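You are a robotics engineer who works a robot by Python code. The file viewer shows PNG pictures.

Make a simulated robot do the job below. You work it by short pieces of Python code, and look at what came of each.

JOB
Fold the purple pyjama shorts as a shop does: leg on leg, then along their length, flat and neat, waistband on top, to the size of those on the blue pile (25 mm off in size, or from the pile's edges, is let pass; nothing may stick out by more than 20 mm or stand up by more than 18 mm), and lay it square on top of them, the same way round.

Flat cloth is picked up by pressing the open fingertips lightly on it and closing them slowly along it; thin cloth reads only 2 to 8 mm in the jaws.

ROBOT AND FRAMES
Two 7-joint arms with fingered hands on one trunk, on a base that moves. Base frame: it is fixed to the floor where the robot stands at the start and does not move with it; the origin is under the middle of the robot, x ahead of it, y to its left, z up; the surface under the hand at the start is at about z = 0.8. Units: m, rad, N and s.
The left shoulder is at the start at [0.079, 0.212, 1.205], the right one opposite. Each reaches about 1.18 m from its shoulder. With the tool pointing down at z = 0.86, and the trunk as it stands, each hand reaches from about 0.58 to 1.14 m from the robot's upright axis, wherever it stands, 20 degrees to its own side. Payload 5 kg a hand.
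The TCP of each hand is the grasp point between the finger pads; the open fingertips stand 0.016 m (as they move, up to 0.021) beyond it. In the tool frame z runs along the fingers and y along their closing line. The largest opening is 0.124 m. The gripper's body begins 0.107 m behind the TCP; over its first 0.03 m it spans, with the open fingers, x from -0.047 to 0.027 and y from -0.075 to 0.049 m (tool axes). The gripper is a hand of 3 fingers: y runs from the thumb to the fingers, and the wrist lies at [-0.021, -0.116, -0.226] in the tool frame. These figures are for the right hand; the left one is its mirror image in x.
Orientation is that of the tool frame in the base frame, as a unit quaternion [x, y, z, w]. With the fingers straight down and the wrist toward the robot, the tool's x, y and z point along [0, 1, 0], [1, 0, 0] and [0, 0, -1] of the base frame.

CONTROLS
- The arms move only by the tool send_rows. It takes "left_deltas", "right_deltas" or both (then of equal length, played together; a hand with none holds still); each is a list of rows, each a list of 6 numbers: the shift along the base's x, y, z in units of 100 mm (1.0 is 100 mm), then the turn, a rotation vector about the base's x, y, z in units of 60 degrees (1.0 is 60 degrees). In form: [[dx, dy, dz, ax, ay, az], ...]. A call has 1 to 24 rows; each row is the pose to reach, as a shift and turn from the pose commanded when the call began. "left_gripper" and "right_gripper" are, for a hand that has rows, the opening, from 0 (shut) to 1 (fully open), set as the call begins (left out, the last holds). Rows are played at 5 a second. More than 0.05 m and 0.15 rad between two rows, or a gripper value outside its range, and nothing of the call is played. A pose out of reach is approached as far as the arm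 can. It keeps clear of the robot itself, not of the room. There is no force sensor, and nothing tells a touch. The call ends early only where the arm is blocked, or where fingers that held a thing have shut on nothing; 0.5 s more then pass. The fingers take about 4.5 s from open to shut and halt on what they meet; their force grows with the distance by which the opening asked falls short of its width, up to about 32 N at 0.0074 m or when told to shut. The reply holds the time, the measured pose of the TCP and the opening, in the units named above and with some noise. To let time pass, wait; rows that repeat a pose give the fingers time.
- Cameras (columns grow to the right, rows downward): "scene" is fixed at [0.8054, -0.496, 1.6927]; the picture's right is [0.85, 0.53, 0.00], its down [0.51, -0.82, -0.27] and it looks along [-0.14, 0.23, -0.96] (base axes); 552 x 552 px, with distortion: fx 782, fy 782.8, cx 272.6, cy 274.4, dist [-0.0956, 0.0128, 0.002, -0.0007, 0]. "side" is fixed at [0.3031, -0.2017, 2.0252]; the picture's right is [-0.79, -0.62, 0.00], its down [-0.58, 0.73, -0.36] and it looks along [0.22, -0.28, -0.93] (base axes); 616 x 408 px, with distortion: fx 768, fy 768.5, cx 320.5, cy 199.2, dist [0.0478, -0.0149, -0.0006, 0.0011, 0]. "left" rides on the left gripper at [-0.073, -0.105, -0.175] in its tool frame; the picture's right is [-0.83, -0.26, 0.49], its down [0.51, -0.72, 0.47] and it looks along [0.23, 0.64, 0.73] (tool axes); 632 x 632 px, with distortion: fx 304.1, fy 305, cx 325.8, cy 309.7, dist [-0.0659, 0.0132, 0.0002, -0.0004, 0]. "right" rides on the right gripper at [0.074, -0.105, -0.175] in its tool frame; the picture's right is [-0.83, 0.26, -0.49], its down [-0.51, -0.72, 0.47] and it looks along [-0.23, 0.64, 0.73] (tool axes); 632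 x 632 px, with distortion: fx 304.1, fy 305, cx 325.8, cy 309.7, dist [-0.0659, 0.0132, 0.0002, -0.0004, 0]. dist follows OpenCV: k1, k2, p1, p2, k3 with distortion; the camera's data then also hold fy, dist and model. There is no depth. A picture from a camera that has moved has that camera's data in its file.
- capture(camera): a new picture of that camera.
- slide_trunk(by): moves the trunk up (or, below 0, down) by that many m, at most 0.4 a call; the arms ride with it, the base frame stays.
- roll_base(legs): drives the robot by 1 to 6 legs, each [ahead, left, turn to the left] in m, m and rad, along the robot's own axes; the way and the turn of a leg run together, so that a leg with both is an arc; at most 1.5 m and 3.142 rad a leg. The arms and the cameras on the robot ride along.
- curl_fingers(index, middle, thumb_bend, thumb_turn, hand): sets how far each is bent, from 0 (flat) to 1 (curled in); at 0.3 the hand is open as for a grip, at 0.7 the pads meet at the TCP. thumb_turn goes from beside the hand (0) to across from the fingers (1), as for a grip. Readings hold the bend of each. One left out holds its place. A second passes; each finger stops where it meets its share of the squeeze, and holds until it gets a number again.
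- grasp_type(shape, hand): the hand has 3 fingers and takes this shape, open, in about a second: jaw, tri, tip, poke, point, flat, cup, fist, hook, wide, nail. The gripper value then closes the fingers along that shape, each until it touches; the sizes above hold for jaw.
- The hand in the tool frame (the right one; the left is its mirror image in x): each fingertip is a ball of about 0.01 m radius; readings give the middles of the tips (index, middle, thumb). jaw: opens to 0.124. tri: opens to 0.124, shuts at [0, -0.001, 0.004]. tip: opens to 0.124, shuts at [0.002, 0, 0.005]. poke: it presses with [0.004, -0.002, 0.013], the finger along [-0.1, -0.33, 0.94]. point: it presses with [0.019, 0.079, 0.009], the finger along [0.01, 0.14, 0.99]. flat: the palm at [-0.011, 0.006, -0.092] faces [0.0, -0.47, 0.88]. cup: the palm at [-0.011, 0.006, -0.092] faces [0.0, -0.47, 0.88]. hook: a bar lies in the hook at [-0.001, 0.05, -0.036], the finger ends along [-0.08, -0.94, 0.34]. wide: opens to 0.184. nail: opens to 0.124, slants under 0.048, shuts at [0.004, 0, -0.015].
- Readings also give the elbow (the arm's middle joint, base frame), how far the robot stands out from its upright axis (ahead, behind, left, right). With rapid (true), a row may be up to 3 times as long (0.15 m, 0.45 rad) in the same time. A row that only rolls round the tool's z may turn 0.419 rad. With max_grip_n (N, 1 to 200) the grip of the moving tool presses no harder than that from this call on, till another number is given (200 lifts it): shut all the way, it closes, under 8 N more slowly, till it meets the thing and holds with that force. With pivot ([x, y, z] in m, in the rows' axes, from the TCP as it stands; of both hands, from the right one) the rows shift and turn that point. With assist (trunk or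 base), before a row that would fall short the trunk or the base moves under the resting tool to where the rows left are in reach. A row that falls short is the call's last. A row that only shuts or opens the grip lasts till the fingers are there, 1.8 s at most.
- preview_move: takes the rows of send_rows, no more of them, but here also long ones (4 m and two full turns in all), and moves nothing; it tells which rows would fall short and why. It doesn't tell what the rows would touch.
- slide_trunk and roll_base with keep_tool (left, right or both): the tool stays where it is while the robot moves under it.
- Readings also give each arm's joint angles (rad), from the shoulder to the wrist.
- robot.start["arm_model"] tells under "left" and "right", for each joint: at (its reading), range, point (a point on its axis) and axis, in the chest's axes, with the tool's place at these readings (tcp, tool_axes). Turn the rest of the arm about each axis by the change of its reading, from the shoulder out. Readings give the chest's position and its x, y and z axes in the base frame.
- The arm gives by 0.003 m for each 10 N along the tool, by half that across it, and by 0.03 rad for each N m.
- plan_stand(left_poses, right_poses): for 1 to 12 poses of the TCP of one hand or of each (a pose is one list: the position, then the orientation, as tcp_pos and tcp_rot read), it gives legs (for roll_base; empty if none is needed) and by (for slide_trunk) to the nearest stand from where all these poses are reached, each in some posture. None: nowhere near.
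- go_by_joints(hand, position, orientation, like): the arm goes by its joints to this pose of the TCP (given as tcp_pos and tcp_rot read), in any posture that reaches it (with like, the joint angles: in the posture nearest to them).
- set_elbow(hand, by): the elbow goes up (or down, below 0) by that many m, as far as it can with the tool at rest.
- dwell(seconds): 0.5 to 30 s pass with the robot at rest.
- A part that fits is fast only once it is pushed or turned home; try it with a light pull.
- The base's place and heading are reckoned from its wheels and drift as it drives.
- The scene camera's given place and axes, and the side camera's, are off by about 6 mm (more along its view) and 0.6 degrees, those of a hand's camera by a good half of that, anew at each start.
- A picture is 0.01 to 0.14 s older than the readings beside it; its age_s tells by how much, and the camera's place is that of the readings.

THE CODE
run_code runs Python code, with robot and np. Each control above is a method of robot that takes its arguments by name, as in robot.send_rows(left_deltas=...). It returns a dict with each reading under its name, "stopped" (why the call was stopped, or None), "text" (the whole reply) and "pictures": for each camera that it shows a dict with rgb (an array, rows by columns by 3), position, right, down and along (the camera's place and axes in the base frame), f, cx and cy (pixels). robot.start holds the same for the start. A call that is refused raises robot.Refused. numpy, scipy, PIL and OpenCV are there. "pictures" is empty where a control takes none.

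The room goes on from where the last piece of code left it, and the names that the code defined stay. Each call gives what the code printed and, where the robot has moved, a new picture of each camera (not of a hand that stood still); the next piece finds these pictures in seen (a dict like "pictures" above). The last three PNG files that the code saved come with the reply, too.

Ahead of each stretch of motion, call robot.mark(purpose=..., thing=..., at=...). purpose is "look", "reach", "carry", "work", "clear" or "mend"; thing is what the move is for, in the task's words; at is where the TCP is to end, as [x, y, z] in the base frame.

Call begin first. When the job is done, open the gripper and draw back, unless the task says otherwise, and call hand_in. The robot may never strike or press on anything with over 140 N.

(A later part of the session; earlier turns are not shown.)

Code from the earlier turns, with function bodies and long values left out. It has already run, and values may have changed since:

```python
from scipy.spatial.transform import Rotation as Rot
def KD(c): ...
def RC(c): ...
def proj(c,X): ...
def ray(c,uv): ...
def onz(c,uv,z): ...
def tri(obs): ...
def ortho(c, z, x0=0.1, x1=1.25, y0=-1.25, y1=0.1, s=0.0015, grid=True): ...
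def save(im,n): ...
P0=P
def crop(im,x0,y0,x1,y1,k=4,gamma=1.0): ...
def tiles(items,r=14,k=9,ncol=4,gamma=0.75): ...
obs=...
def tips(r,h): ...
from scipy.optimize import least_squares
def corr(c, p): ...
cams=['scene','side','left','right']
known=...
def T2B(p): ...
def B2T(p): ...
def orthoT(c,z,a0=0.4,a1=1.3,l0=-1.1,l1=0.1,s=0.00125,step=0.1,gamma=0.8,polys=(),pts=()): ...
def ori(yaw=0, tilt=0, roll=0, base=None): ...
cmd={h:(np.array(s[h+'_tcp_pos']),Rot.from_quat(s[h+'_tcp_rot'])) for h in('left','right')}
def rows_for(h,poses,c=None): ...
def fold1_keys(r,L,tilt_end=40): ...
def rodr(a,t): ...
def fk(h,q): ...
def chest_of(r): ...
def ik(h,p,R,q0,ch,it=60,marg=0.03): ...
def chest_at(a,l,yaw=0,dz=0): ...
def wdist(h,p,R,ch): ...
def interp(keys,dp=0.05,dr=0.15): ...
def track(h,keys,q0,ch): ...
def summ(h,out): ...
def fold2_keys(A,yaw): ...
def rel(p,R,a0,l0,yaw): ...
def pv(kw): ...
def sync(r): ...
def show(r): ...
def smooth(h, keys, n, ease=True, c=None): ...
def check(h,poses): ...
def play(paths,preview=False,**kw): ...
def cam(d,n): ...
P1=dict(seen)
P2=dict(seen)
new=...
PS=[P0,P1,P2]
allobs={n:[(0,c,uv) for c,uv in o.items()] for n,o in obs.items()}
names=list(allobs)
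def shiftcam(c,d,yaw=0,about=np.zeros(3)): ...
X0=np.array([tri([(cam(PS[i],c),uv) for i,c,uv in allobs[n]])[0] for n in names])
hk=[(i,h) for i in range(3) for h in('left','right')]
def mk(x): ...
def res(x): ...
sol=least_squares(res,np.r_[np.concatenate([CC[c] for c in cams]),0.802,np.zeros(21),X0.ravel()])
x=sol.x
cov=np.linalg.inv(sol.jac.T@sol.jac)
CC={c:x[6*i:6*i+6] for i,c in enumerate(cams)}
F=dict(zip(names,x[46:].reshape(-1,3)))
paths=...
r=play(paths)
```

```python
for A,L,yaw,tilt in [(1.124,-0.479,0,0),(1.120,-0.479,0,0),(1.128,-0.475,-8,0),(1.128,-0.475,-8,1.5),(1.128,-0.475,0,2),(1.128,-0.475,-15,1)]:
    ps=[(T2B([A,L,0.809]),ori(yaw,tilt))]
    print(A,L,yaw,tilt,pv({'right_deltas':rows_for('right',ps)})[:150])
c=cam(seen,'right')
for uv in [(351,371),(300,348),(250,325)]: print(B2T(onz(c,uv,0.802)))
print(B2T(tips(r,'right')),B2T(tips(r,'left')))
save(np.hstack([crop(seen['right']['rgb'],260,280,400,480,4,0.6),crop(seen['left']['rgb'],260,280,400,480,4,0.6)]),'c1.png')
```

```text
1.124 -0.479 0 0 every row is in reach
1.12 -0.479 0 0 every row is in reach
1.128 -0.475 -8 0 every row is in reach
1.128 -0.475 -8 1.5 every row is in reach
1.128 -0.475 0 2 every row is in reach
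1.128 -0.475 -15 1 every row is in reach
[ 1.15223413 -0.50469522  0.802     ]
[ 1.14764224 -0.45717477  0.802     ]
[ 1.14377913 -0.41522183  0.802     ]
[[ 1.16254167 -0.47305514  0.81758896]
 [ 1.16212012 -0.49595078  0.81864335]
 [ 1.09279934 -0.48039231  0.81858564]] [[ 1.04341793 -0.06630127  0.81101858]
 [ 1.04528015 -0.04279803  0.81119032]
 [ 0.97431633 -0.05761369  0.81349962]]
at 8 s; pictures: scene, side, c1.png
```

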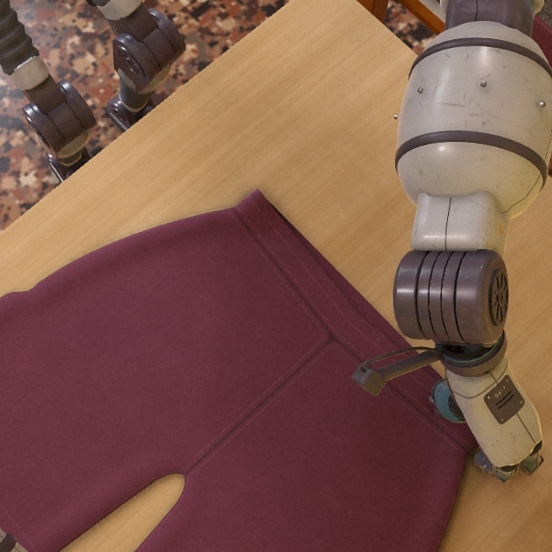

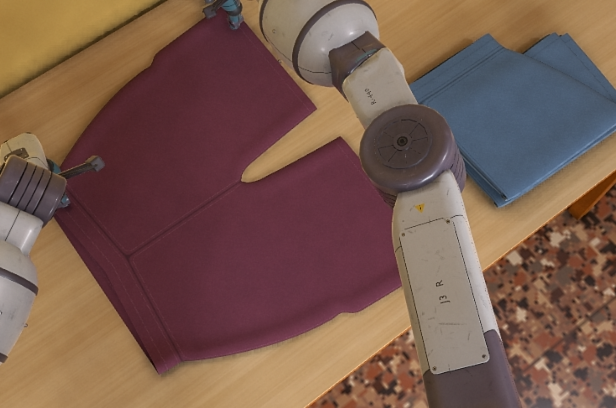

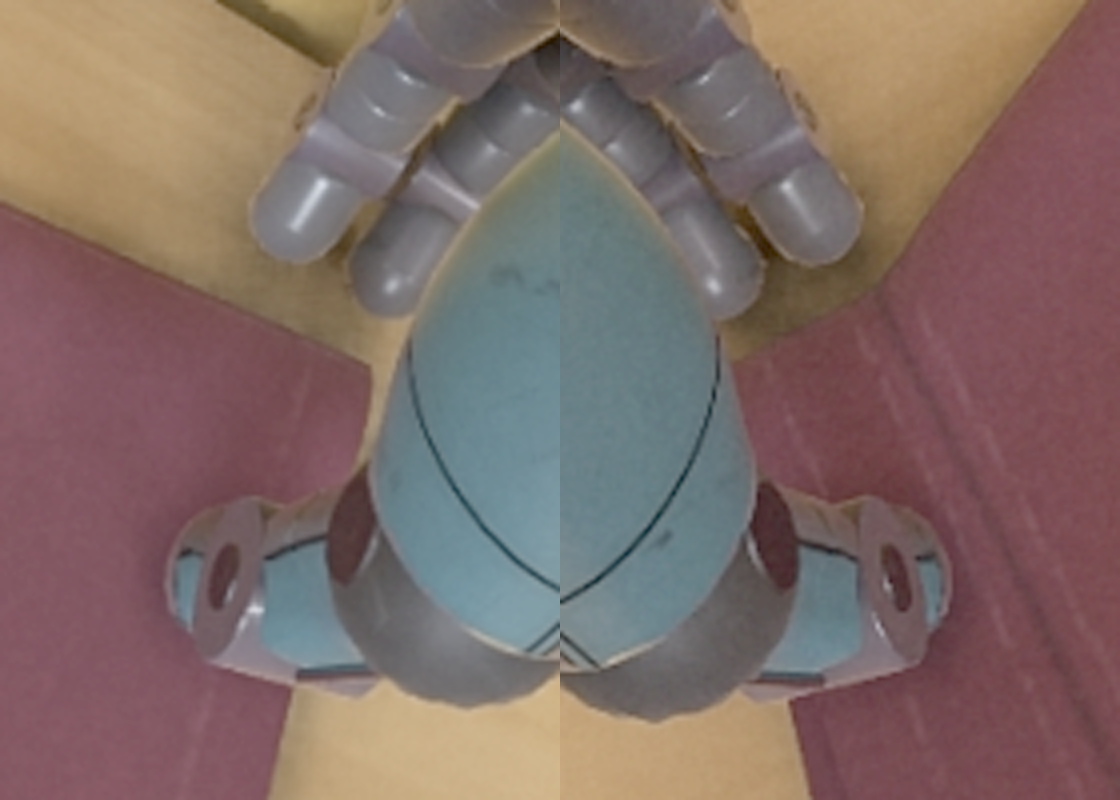

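```python
paths={'left':smooth('left',[(T2B([1.009,-0.056,0.811]),ori(0))],3,False),'right':smooth('right',[(T2B([1.126,-0.474,0.811]),ori(-6))],3,False)}
play(paths,True)
r=play(paths); show(r)
```

```text
{'left': array([0.002, 0.   ]), 'right': array([0.005, 0.033])} every row is in reach
t 9.5 stopped None base [0.0876, -0.0249, -0.262] chest [0.1435, -0.0384, 1.215]
left T [ 1.0088 -0.0582  0.8156] err mm [-0.2 -2.2  4.6] rot err [-0.23  0.46  0.09] w 0.0486 bend [0.54, 0.54, 0.54, 1.0]
    tips [[-0.0086, 0.0335, 0.0053], [0.0149, 0.0354, 0.0051], [-0.0003, -0.0345, 0.0038]] q [1.744, 0.26, -1.361, 1.251, 0.679, -1.22, 1.051]
right T [ 1.125  -0.4757  0.8161] err mm [-1.  -1.7  5.1] rot err [0.14 0.34 0.2 ] w 0.0502 bend [0.54, 0.54, 0.53, 1.0]
    tips [[0.008, 0.034, 0.0053], [-0.0149, 0.0337, 0.0043], [-0.002, -0.0353, 0.0033]] q [-1.138, 2.557, 1.204, 0.599, 1.796, -0.646, 0.138]
at 9 s; pictures: scene, right, side
```

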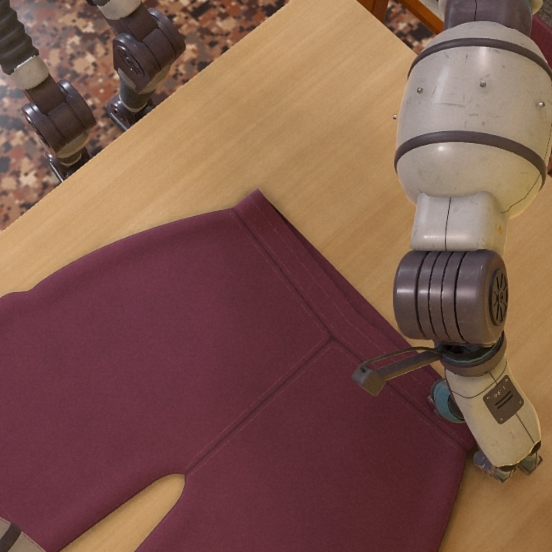

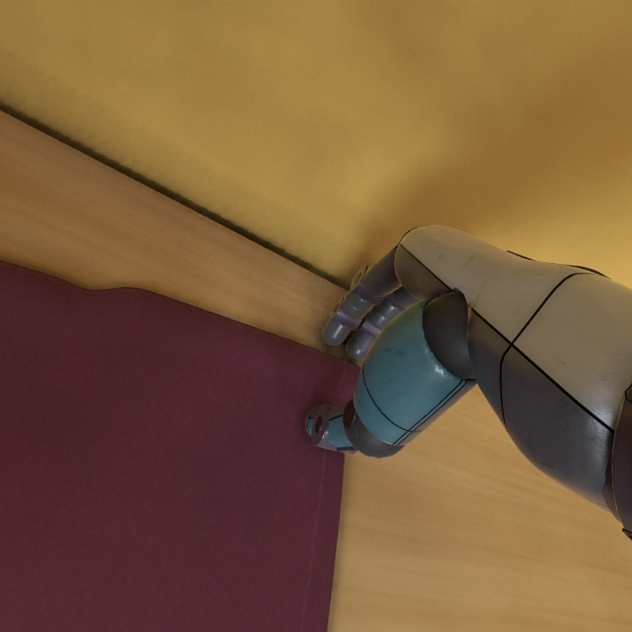

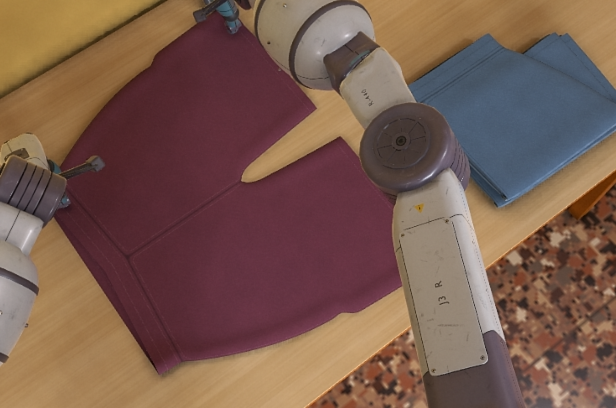

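```python
def pinch_path(h,shift,z,n=9,hold=3):
    p,R=cmd[h]; y=R.apply([0,1,0]); y[2]=0; y/=np.linalg.norm(y); out=[]
    for i in range(1,n+hold+1):
        q=p+y*shift*min(1,i/n); q[2]=p[2]+(z-p[2])*min(1,i/2); out.append((q,R))
    return out
paths={h:pinch_path(h,-0.022,0.8135) for h in('left','right')}
robot.mark(purpose='work',thing='far leg of the purple pyjama shorts',at=list(paths['right'][-1][0]))
r=play(paths,left_gripper=0,right_gripper=0); show(r)
save(np.hstack([crop(r['pictures'][h]['rgb'],240,260,420,480,3,0.6) for h in('right','left')]),'c1.png')
```

```text
t 12.4 stopped None base [0.0875, -0.0249, -0.262] chest [0.1439, -0.0386, 1.2149]
left T [ 0.9877 -0.0574  0.8164] err mm [ 0.7 -1.4  2.9] rot err [-0.09  0.07  0.09] w 0.0 bend [0.69, 0.72, 0.68, 1.0]
    tips [[-0.0096, 0.0047, 0.0062], [0.0172, 0.0003, 0.0035], [-0.0005, -0.0131, 0.004]] q [1.728, 0.291, -1.36, 1.339, 0.651, -1.255, 1.091]
right T [ 1.104  -0.4735  0.8177] err mm [-0.2 -1.8  4.2] rot err [ 0.09 -0.07  0.11] w 0.0 bend [0.69, 0.71, 0.7, 1.0]
    tips [[0.0094, 0.006, 0.0065], [-0.0103, 0.0039, 0.0058], [0.001, -0.0128, 0.0039]] q [-1.084, 2.475, 1.131, 0.782, 1.709, -0.604, 0.293]
Traceback (most recent call last):
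  File "code22", line 10, in <module>
    save(np.hstack([crop(r['pictures'][h]['rgb'],240,260,420,480,3,0.6) for h in('right','left')]),'c1.png')
                         ~~~~~~~~~~~~~^^^
KeyError: 'right'
at 12 s; pictures: scene, right, left, side
```

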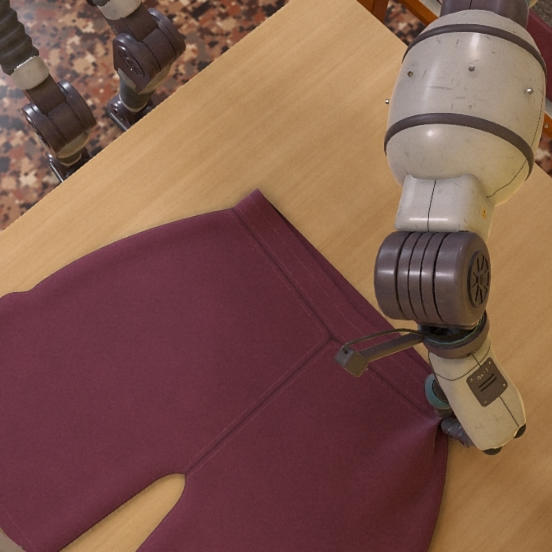

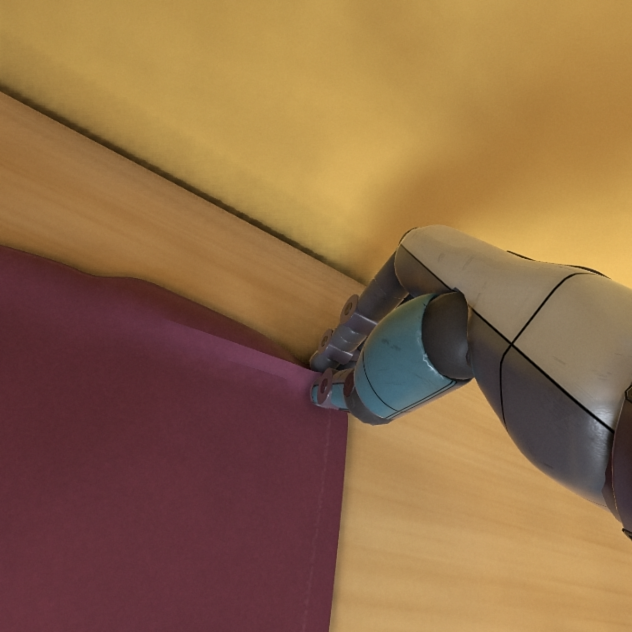

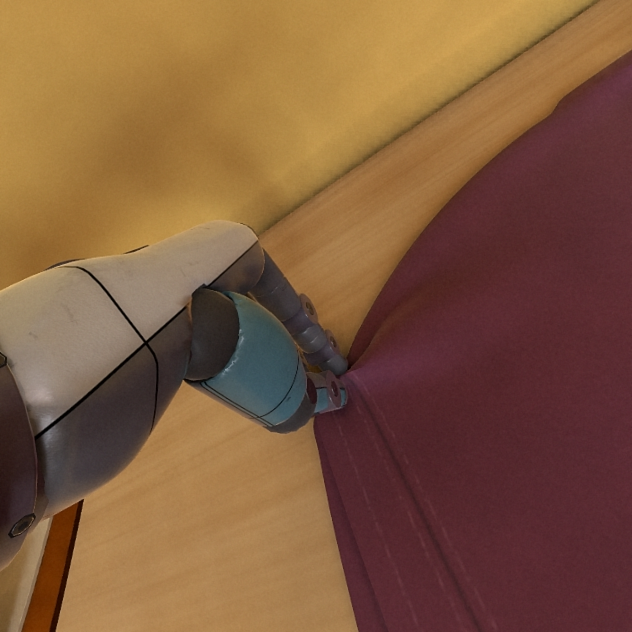

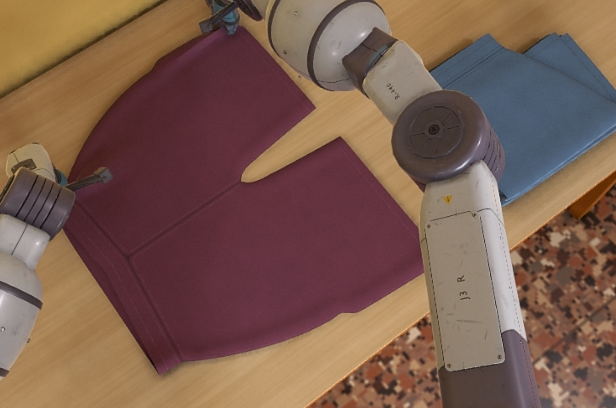

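```python
save(np.hstack([crop(seen[h]['rgb'],260,300,400,460,4,0.6) for h in('right','left')]),'c1.png')
print(r['text'])
```

```text
t: 12.4
left_tcp_pos: [0.9375, -0.316, 0.8164]
left_tcp_rot: [0.794, 0.607, -0.001, 0.0]
left_grip_width: 0.0
left_shape: jaw
left_bend: [0.69, 0.72, 0.68, 1.0]
left_fingertips: [[-0.0096, 0.0047, 0.0062], [0.0172, 0.0003, 0.0035], [-0.0005, -0.0131, 0.004]]
left_joint angles: [1.728, 0.291, -1.36, 1.339, 0.651, -1.255, 1.091]
left_elbow: [0.6701, 0.1471, 1.046]
right_tcp_pos: [0.9399, -0.748, 0.8177]
right_tcp_rot: [0.825, 0.565, 0.001, 0.0]
right_grip_width: 0.0
right_shape: jaw
right_bend: [0.69, 0.71, 0.7, 1.0]
right_fingertips: [[0.0094, 0.006, 0.0065], [-0.0103, 0.0039, 0.0058], [0.001, -0.0128, 0.0039]]
right_joint angles: [-1.084, 2.475, 1.131, 0.782, 1.709, -0.604, 0.293]
right_elbow: [0.4191, -0.612, 1.1771]
left joints allow a turn about the tool's z of: [1.92, -1.745]
right joints allow a turn about the tool's z of: [0.698, -0.349]
trunk travel left (down, up): [-0.4, 0.163]
robot x, y, heading: [0.0875, -0.0249, -0.262]
stands out: [1.07, 0.27, 0.4, 0.59]
chest position: [0.1439, -0.0386, 1.2149]
chest axes: [[0.8393, -0.2257, -0.4946], [0.2596, 0.9657, -0.0002], [0.4777, -0.1282, 0.8691]]
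at 12 s; pictures: c1.png
```

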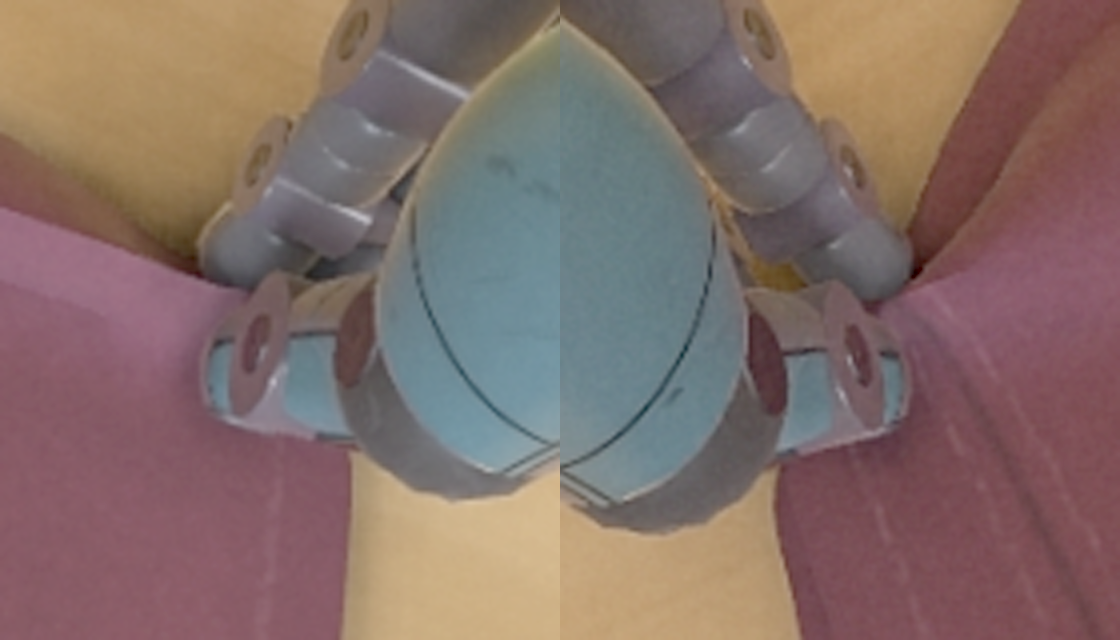

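```python
AC=0.8315
G={h:B2T(cmd[h][0]) for h in cmd}; print(G)
def arc1(h,deg):
    a=np.radians(deg); r_=G[h][0]-AC
    # radius of the held point shrinks a little on the far side so the near half is not pulled
    A=AC+r_*np.cos(a)*(1-0.04*np.sin(a)); z=0.8165+(0.93*r_-0.012)*np.sin(a)+0.004*deg/180
    if deg>90: A+=0.006*(deg-90)/90
    tilt=40*np.clip((deg-50)/115,0,1)
    yaw=(-6*max(0,1-deg/90)) if h=='right' else 0
    return T2B([A,G[h][1],z]),ori(yaw,tilt)
degs=[2,5,10,16,23,30,37,44,51,57,62,65]
paths={h:[arc1(h,d) for d in degs] for h in cmd}
full={h:[arc1(h,d) for d in list(range(10,181,10))] for h in cmd}
play(full,True); play(paths,True)
```

```text
{'left': array([ 0.987 , -0.056 ,  0.8135]), 'right': array([ 1.10412052, -0.47170037,  0.8135    ])}
{'left': array([0.026, 0.061]), 'right': array([0.046, 0.062])} every row is in reach
{'left': array([0.018, 0.036]), 'right': array([0.032, 0.037])} every row is in reach
at 13 s; pictures: scene, side
```

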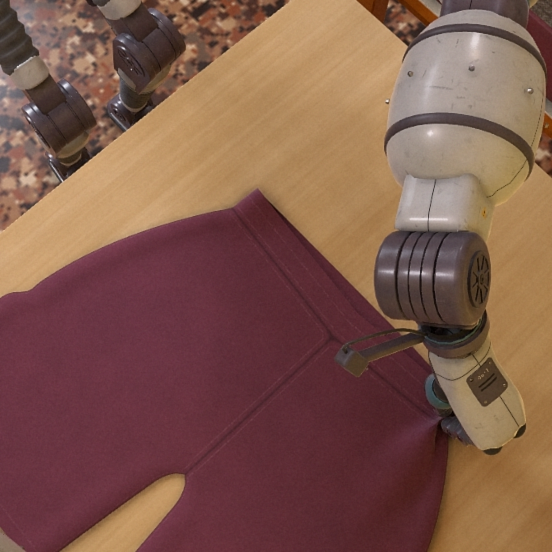

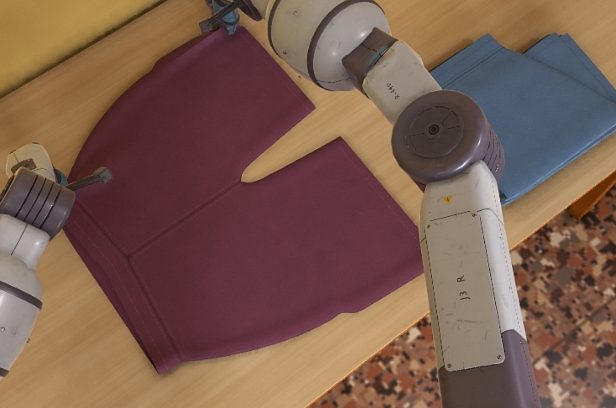

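```python
robot.mark(purpose='work',thing='fold the purple pyjama shorts leg on leg',at=list(paths['right'][-1][0]))
r=play(paths); show(r)
```

```text
t 15.6 stopped None base [0.0876, -0.0249, -0.262] chest [0.1457, -0.0394, 1.2147]
left T [ 0.8957 -0.0569  0.9362] err mm [ 0.8 -0.9 -1.9] rot err [0.27 0.1  0.11] w 0.0 bend [0.7, 0.72, 0.68, 1.0]
    tips [[-0.0083, 0.0037, 0.0046], [0.0117, 0.0013, 0.0037], [-0.0007, -0.0155, 0.0041]] q [1.812, 0.41, -1.339, 1.751, 0.637, -1.506, 1.251]
right T [ 0.9429 -0.4717  1.0368] err mm [ 0.4 -0.  -0.1] rot err [-0.11 -0.12  0.04] w 0.0 bend [0.69, 0.71, 0.7, 1.0]
    tips [[0.0094, 0.006, 0.0065], [-0.0103, 0.0039, 0.0058], [0.001, -0.0128, 0.0039]] q [-0.56, 2.021, 0.998, 1.59, 1.37, -0.796, 0.618]
at 16 s; pictures: scene, right, left, side
```

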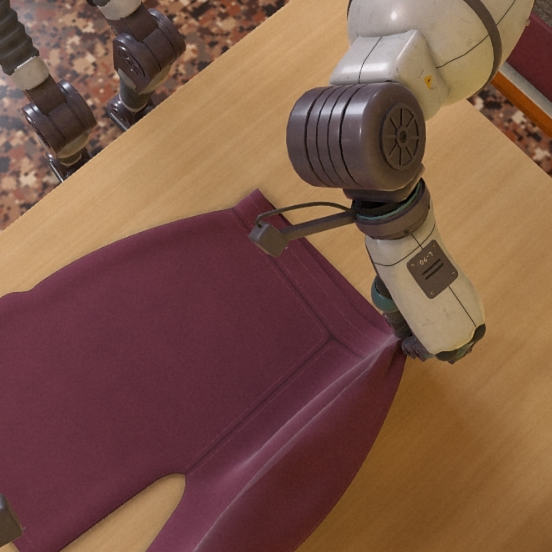

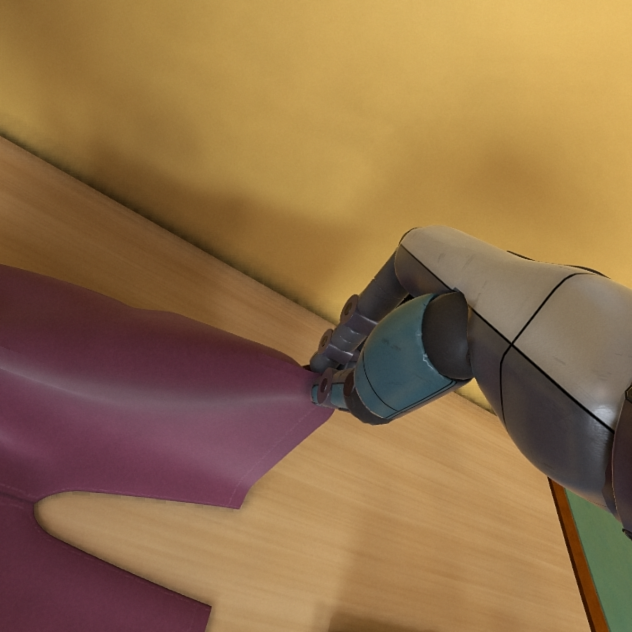

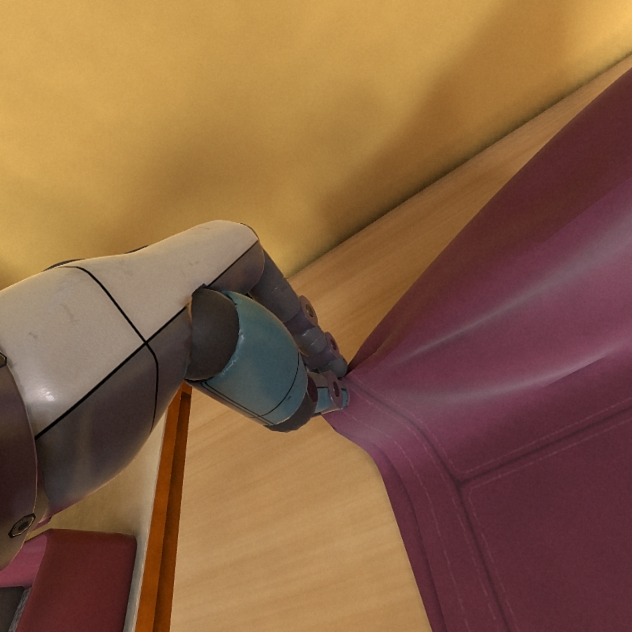

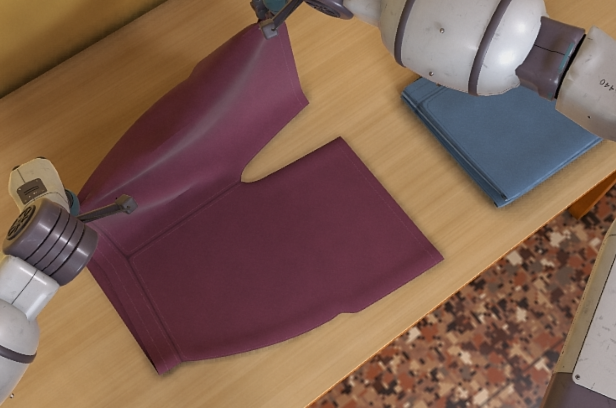

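```python
degs=[68,73,80,87,94,101,108,115,122,129,136,143,150,156,161,164]
paths={h:[arc1(h,d) for d in degs] for h in cmd}
robot.mark(purpose='work',thing='fold the purple pyjama shorts leg on leg',at=list(paths['right'][-1][0]))
r=play(paths); show(r)
```

```text
t 19.3 stopped None base [0.0876, -0.0249, -0.262] chest [0.1455, -0.0393, 1.215]
left T [ 0.6894 -0.057   0.8553] err mm [ 0.8 -1.  -1.4] rot err [ 0.03  0.3  -0.22] w 0.0 bend [0.7, 0.72, 0.69, 1.0]
    tips [[-0.0083, 0.0037, 0.0046], [0.0117, 0.0013, 0.0037], [-0.0007, -0.0155, 0.0041]] q [1.616, 0.459, -1.799, 2.269, -0.346, -1.847, 1.684]
right T [ 0.578  -0.4717  0.8862] err mm [ 0.7 -0.  -0.5] rot err [-0.17  0.12  0.39] w 0.0 bend [0.69, 0.71, 0.7, 1.0]
    tips [[0.0098, 0.0054, 0.0054], [-0.0103, 0.0029, 0.0046], [0.001, -0.0128, 0.0039]] q [-0.468, 0.747, 0.681, 2.407, 0.321, -0.321, 0.651]
at 19 s; pictures: scene, right, left, side
```

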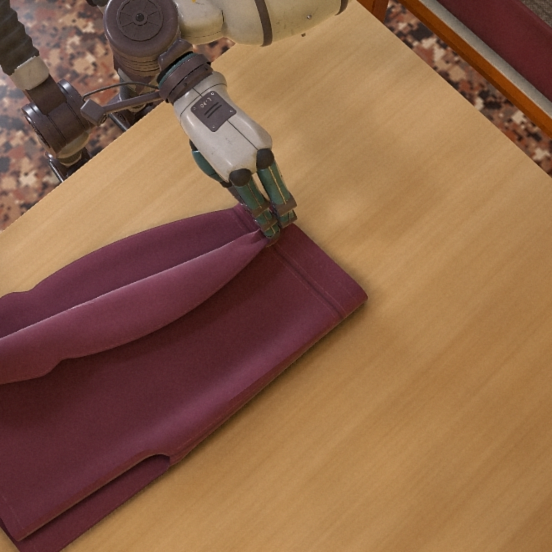

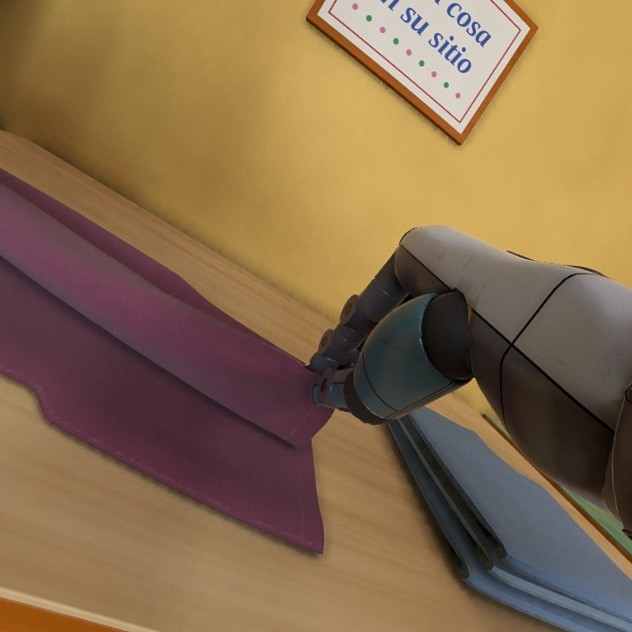

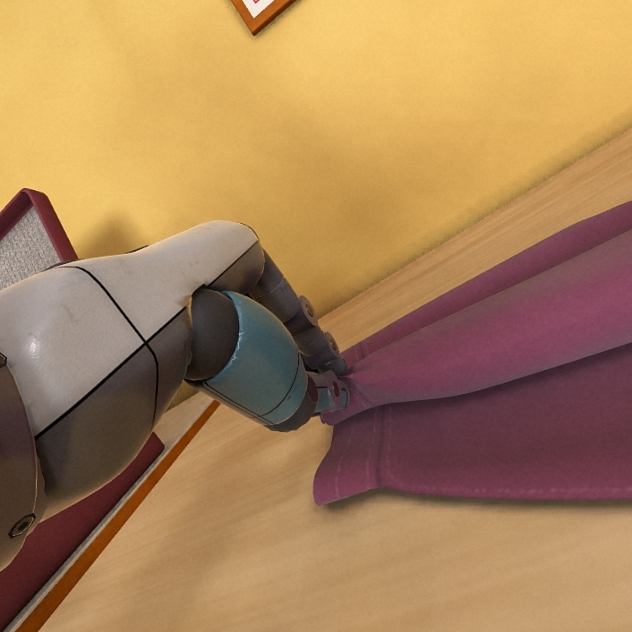

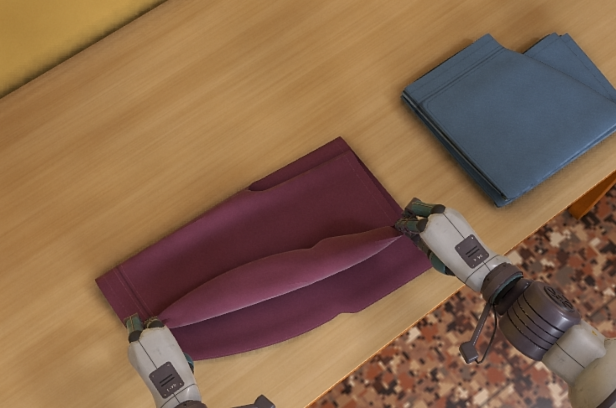

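```python
def both(d,z=0.805,a0=0.45,a1=0.9,l0=-0.62,l1=0.03,s=0.0007,**k):
    save(orthoT(cam(d,'side'),z,a0,a1,l0,l1,s,0.05,0.65,**k),'o1.png'); save(orthoT(cam(d,'scene'),z,a0,a1,l0,l1,s,0.05,0.65,**k),'o2.png')
P3=dict(seen); both(P3)
```

```text
at 19 s; pictures: o1.png, o2.png
```

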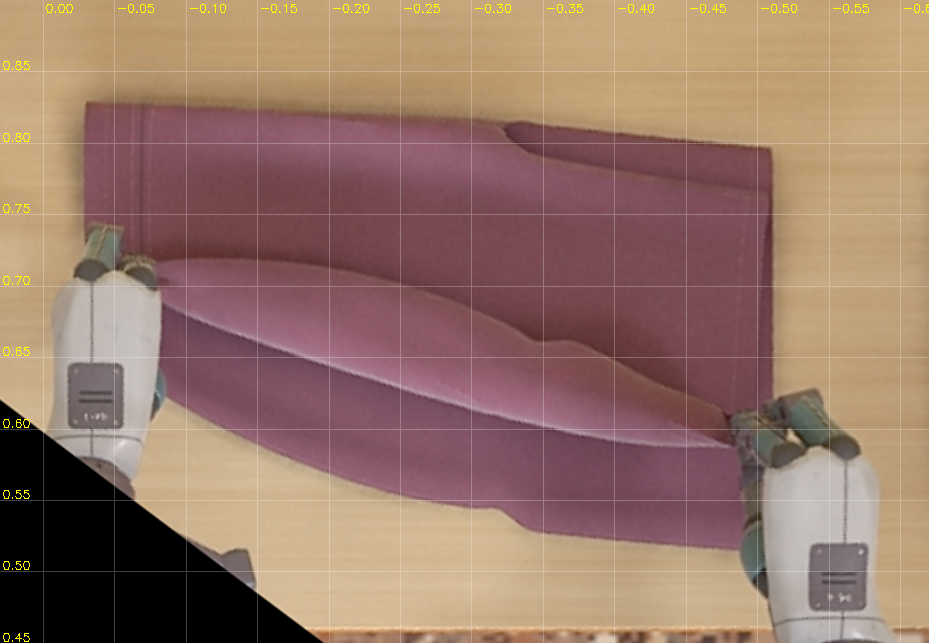

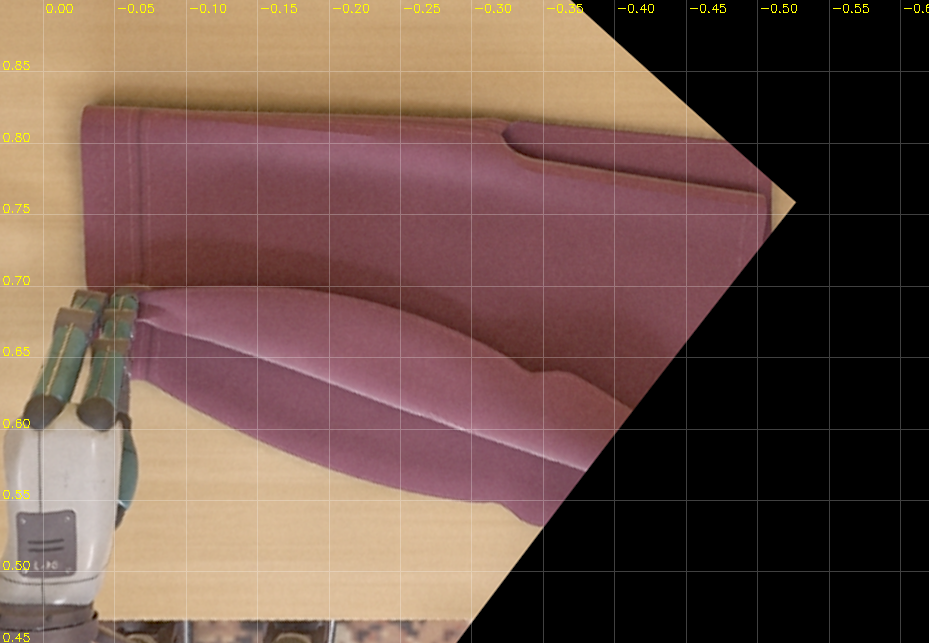

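```python
def pair(A,h,tilt=40):
    # A,h: right grip; left follows in proportion
    k=0.565
    return {'right':(T2B([A,G['right'][1],0.808+h]),ori(0,tilt)),'left':(T2B([AC-(AC-A)*k-0.003,G['left'][1],0.818+(h-0.01)*k]),ori(0,tilt))}
ks=[pair(0.66,0.135),pair(0.75,0.21),pair(0.795,0.232)]
paths={h:smooth(h,[k[h] for k in ks],12) for h in cmd}
print([np.round(B2T(k['left'][0]),3) for k in ks])
play(paths,True)
robot.mark(purpose='mend',thing='upper leg of the purple pyjama shorts, laid too near',at=list(paths['right'][-1][0]))
r=play(paths); show(r)
```

```text
[array([ 0.732, -0.056,  0.889]), array([ 0.782, -0.056,  0.931]), array([ 0.808, -0.056,  0.943])]
{'left': array([0.015, 0.002]), 'right': array([0.028, 0.002])} every row is in reach
t 23.4 stopped None base [0.0876, -0.0249, -0.262] chest [0.1456, -0.0393, 1.215]
left T [ 0.8088 -0.0569  0.9415] err mm [ 0.9 -0.9 -1.9] rot err [ 0.07  0.11 -0.15] w 0.0 bend [0.7, 0.72, 0.69, 1.0]
    tips [[-0.0083, 0.0037, 0.0046], [0.0117, 0.0013, 0.0037], [-0.0007, -0.0155, 0.0041]] q [1.763, 0.49, -1.63, 2.143, -0.127, -1.649, 1.611]
right T [ 0.7954 -0.4713  1.0391] err mm [ 0.4  0.4 -0.9] rot err [-0.16  0.01  0.28] w 0.0 bend [0.69, 0.71, 0.7, 1.0]
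    tips [[0.0098, 0.0054, 0.0054], [-0.0103, 0.0029, 0.0046], [0.001, -0.0128, 0.0039]] q [0.136, 1.311, 0.379, 2.185, 0.403, -0.611, 0.984]
at 23 s; pictures: scene, right, left, side
```

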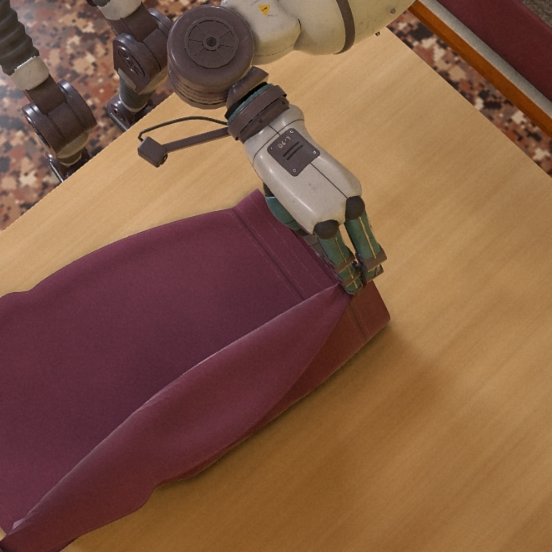

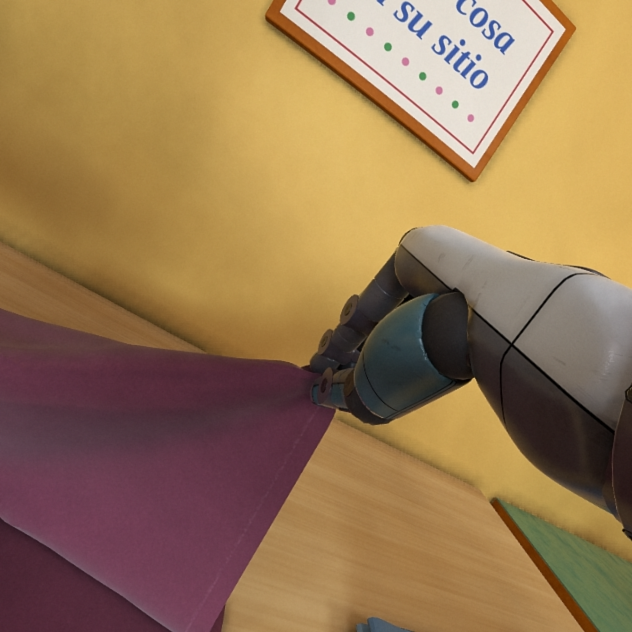

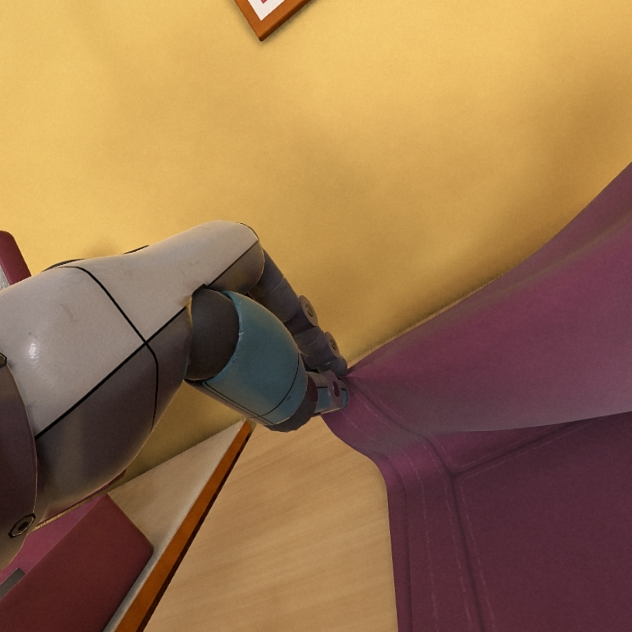

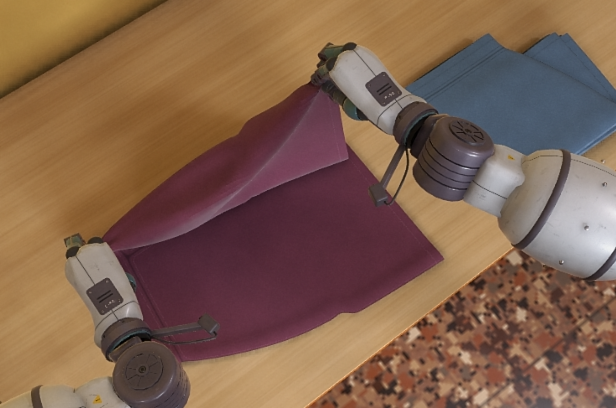

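```python
P4=dict(seen)
cs=cam(P4,'side'); cr=cam(P4,'right')
for z in (0.802,0.81,0.82,0.84,0.86):
    X=onz(cs,(347.5,159),z); print(z,np.round(B2T(X),3),np.round(proj(cr,X)), np.linalg.norm(X-cmd['right'][0]).round(3))
save(crop(seen['side']['rgb'],80,40,400,300,3,0.6),'c1.png')
save(crop(seen['right']['rgb'],0,300,400,632,2,0.6),'c2.png')
```

```text
0.802 [ 0.754 -0.494  0.802] [193. 658.] 0.243
0.81 [ 0.751 -0.492  0.81 ] [194. 656.] 0.235
0.82 [ 0.748 -0.489  0.82 ] [195. 653.] 0.226
0.84 [ 0.741 -0.483  0.84 ] [197. 646.] 0.207
0.86 [ 0.734 -0.476  0.86 ] [199. 638.] 0.19
at 23 s; pictures: c1.png, c2.png
```

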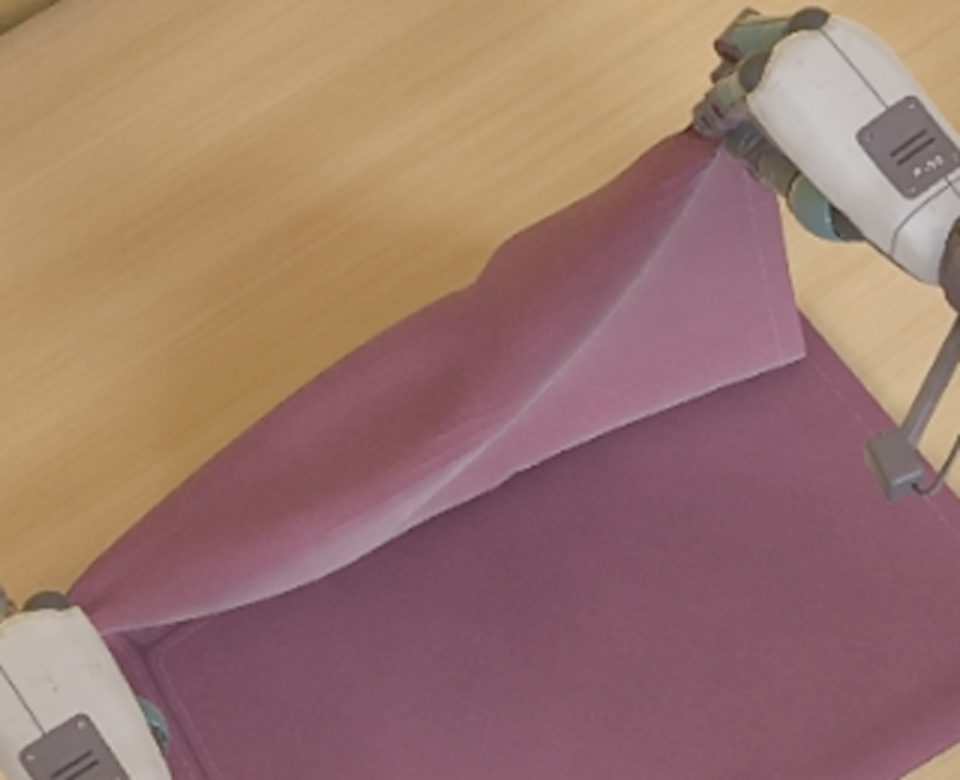

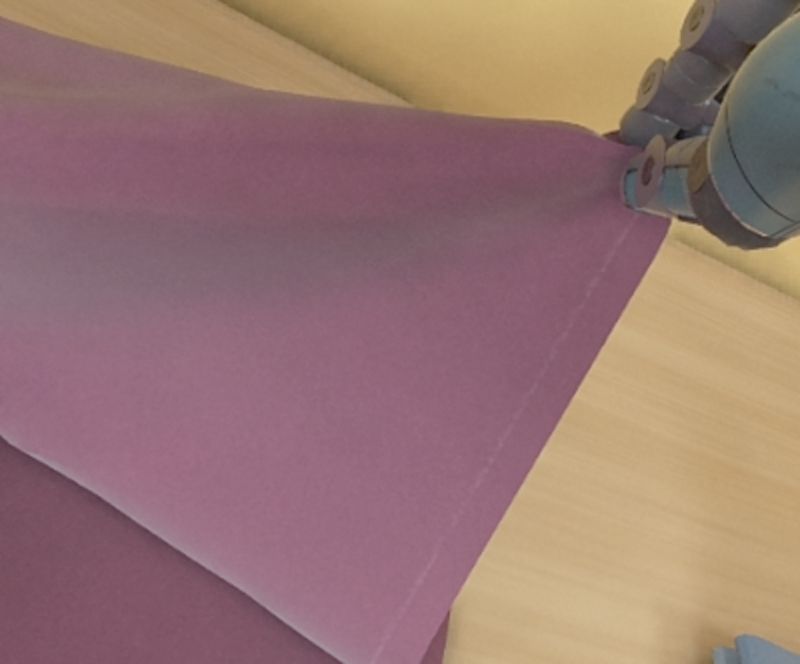

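```python
ks=[pair(0.812,0.248),pair(0.84,0.250)]
paths={h:smooth(h,[k[h] for k in ks],5) for h in cmd}
robot.mark(purpose='mend',thing='upper leg of the purple pyjama shorts, laid too near',at=list(paths['right'][-1][0]))
r=play(paths); show(r)
```

```text
t 24.9 stopped None base [0.0876, -0.0249, -0.262] chest [0.1455, -0.0395, 1.2158]
left T [ 0.8339 -0.0576  0.9521] err mm [ 0.6 -1.6 -1.5] rot err [ 0.13  0.12 -0.3 ] w 0.0 bend [0.7, 0.72, 0.69, 1.0]
    tips [[-0.0083, 0.0037, 0.0046], [0.0117, 0.0013, 0.0037], [-0.0007, -0.0155, 0.0041]] q [1.785, 0.487, -1.616, 2.096, -0.096, -1.604, 1.604]
right T [ 0.84   -0.4723  1.057 ] err mm [-0.  -0.6 -1. ] rot err [-0.13  0.04  0.21] w 0.0 bend [0.69, 0.71, 0.7, 1.0]
    tips [[0.0098, 0.0054, 0.0054], [-0.0103, 0.0029, 0.0046], [0.001, -0.0128, 0.0039]] q [0.518, 1.424, -0.019, 2.094, 0.377, -0.592, 1.101]
at 25 s; pictures: scene, right, left, side
```

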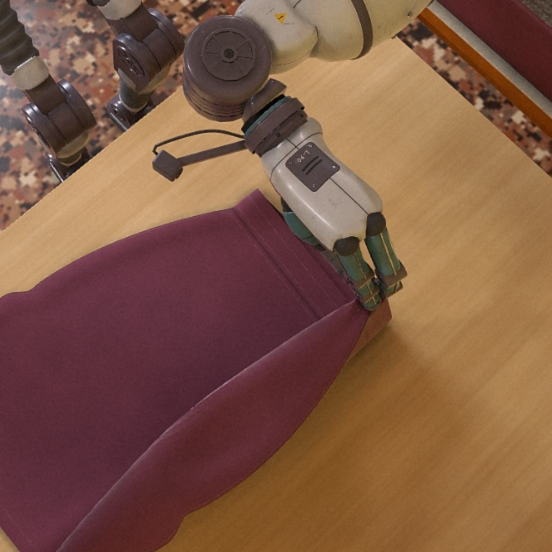

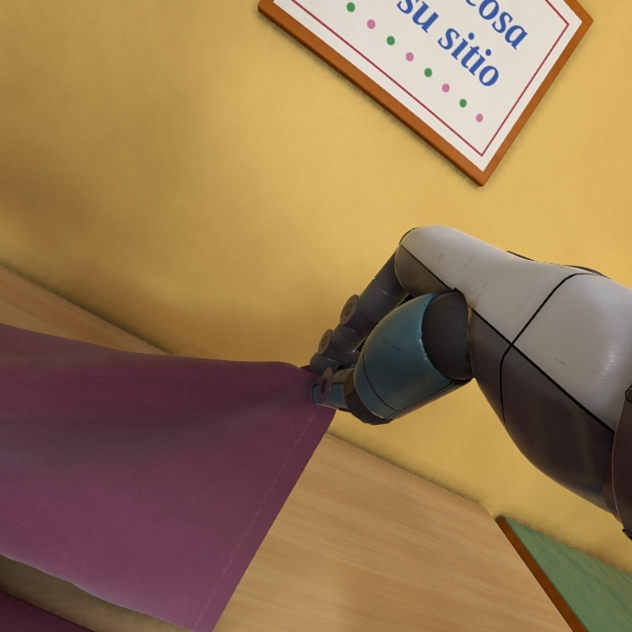

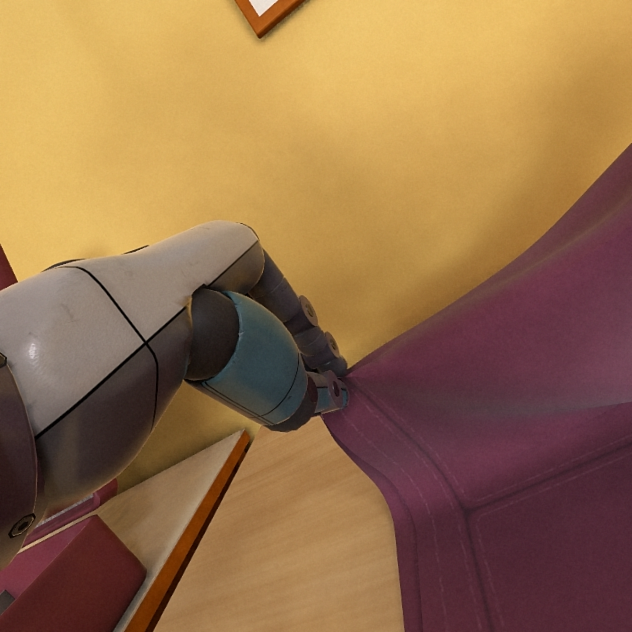

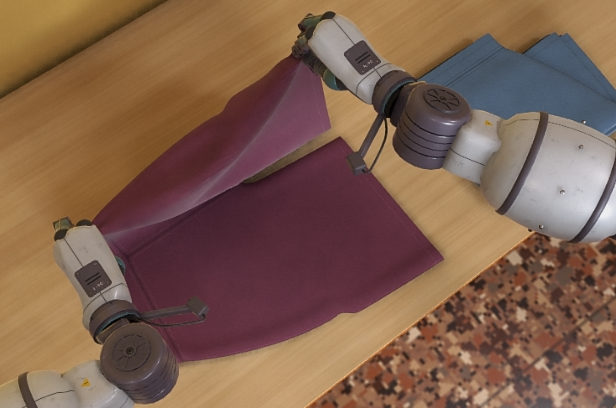

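```python
print(B2T(onz(cam(seen,'side'),(330,127.5),0.824)))
ks=[pair(0.829,0.229),pair(0.795,0.222),pair(0.75,0.197),pair(0.705,0.153),pair(0.632,0.08),pair(0.588,0.032)]
paths={h:smooth(h,[k[h] for k in ks],18) for h in cmd}
print([np.round(B2T(k['left'][0]),3) for k in ks])
robot.mark(purpose='work',thing='fold the purple pyjama shorts leg on leg',at=list(paths['right'][-1][0]))
r=play(paths); show(r)
d={n:robot.capture(camera=n)['pictures'][n] for n in('side','scene')}
both(d)
```

```text
[ 0.81230428 -0.49972219  0.824     ]
[array([ 0.827, -0.056,  0.942]), array([ 0.808, -0.056,  0.938]), array([ 0.782, -0.056,  0.924]), array([ 0.757, -0.056,  0.899]), array([ 0.716, -0.056,  0.858]), array([ 0.691, -0.056,  0.83 ])]
t 29.1 stopped None base [0.0876, -0.0249, -0.262] chest [0.1456, -0.0394, 1.2153]
left T [ 0.692  -0.0572  0.8292] err mm [ 1.1 -1.2 -1.2] rot err [ 0.01  0.03 -0.18] w 0.0 bend [0.7, 0.72, 0.69, 1.0]
    tips [[-0.0083, 0.0037, 0.0046], [0.0117, 0.0013, 0.0037], [-0.0007, -0.0155, 0.0041]] q [1.581, 0.459, -1.824, 2.225, -0.4, -1.817, 1.707]
right T [ 0.5881 -0.471   0.8397] err mm [ 0.1  0.7 -0.3] rot err [ 0.05 -0.02  0.45] w 0.0 bend [0.69, 0.71, 0.7, 1.0]
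    tips [[0.0094, 0.0045, 0.0061], [-0.0103, 0.0029, 0.0046], [0.001, -0.0128, 0.0039]] q [-0.389, 0.716, 0.555, 2.328, 0.236, -0.265, 0.646]
at 29 s; pictures: scene, right, left, side, o1.png, o2.png
```

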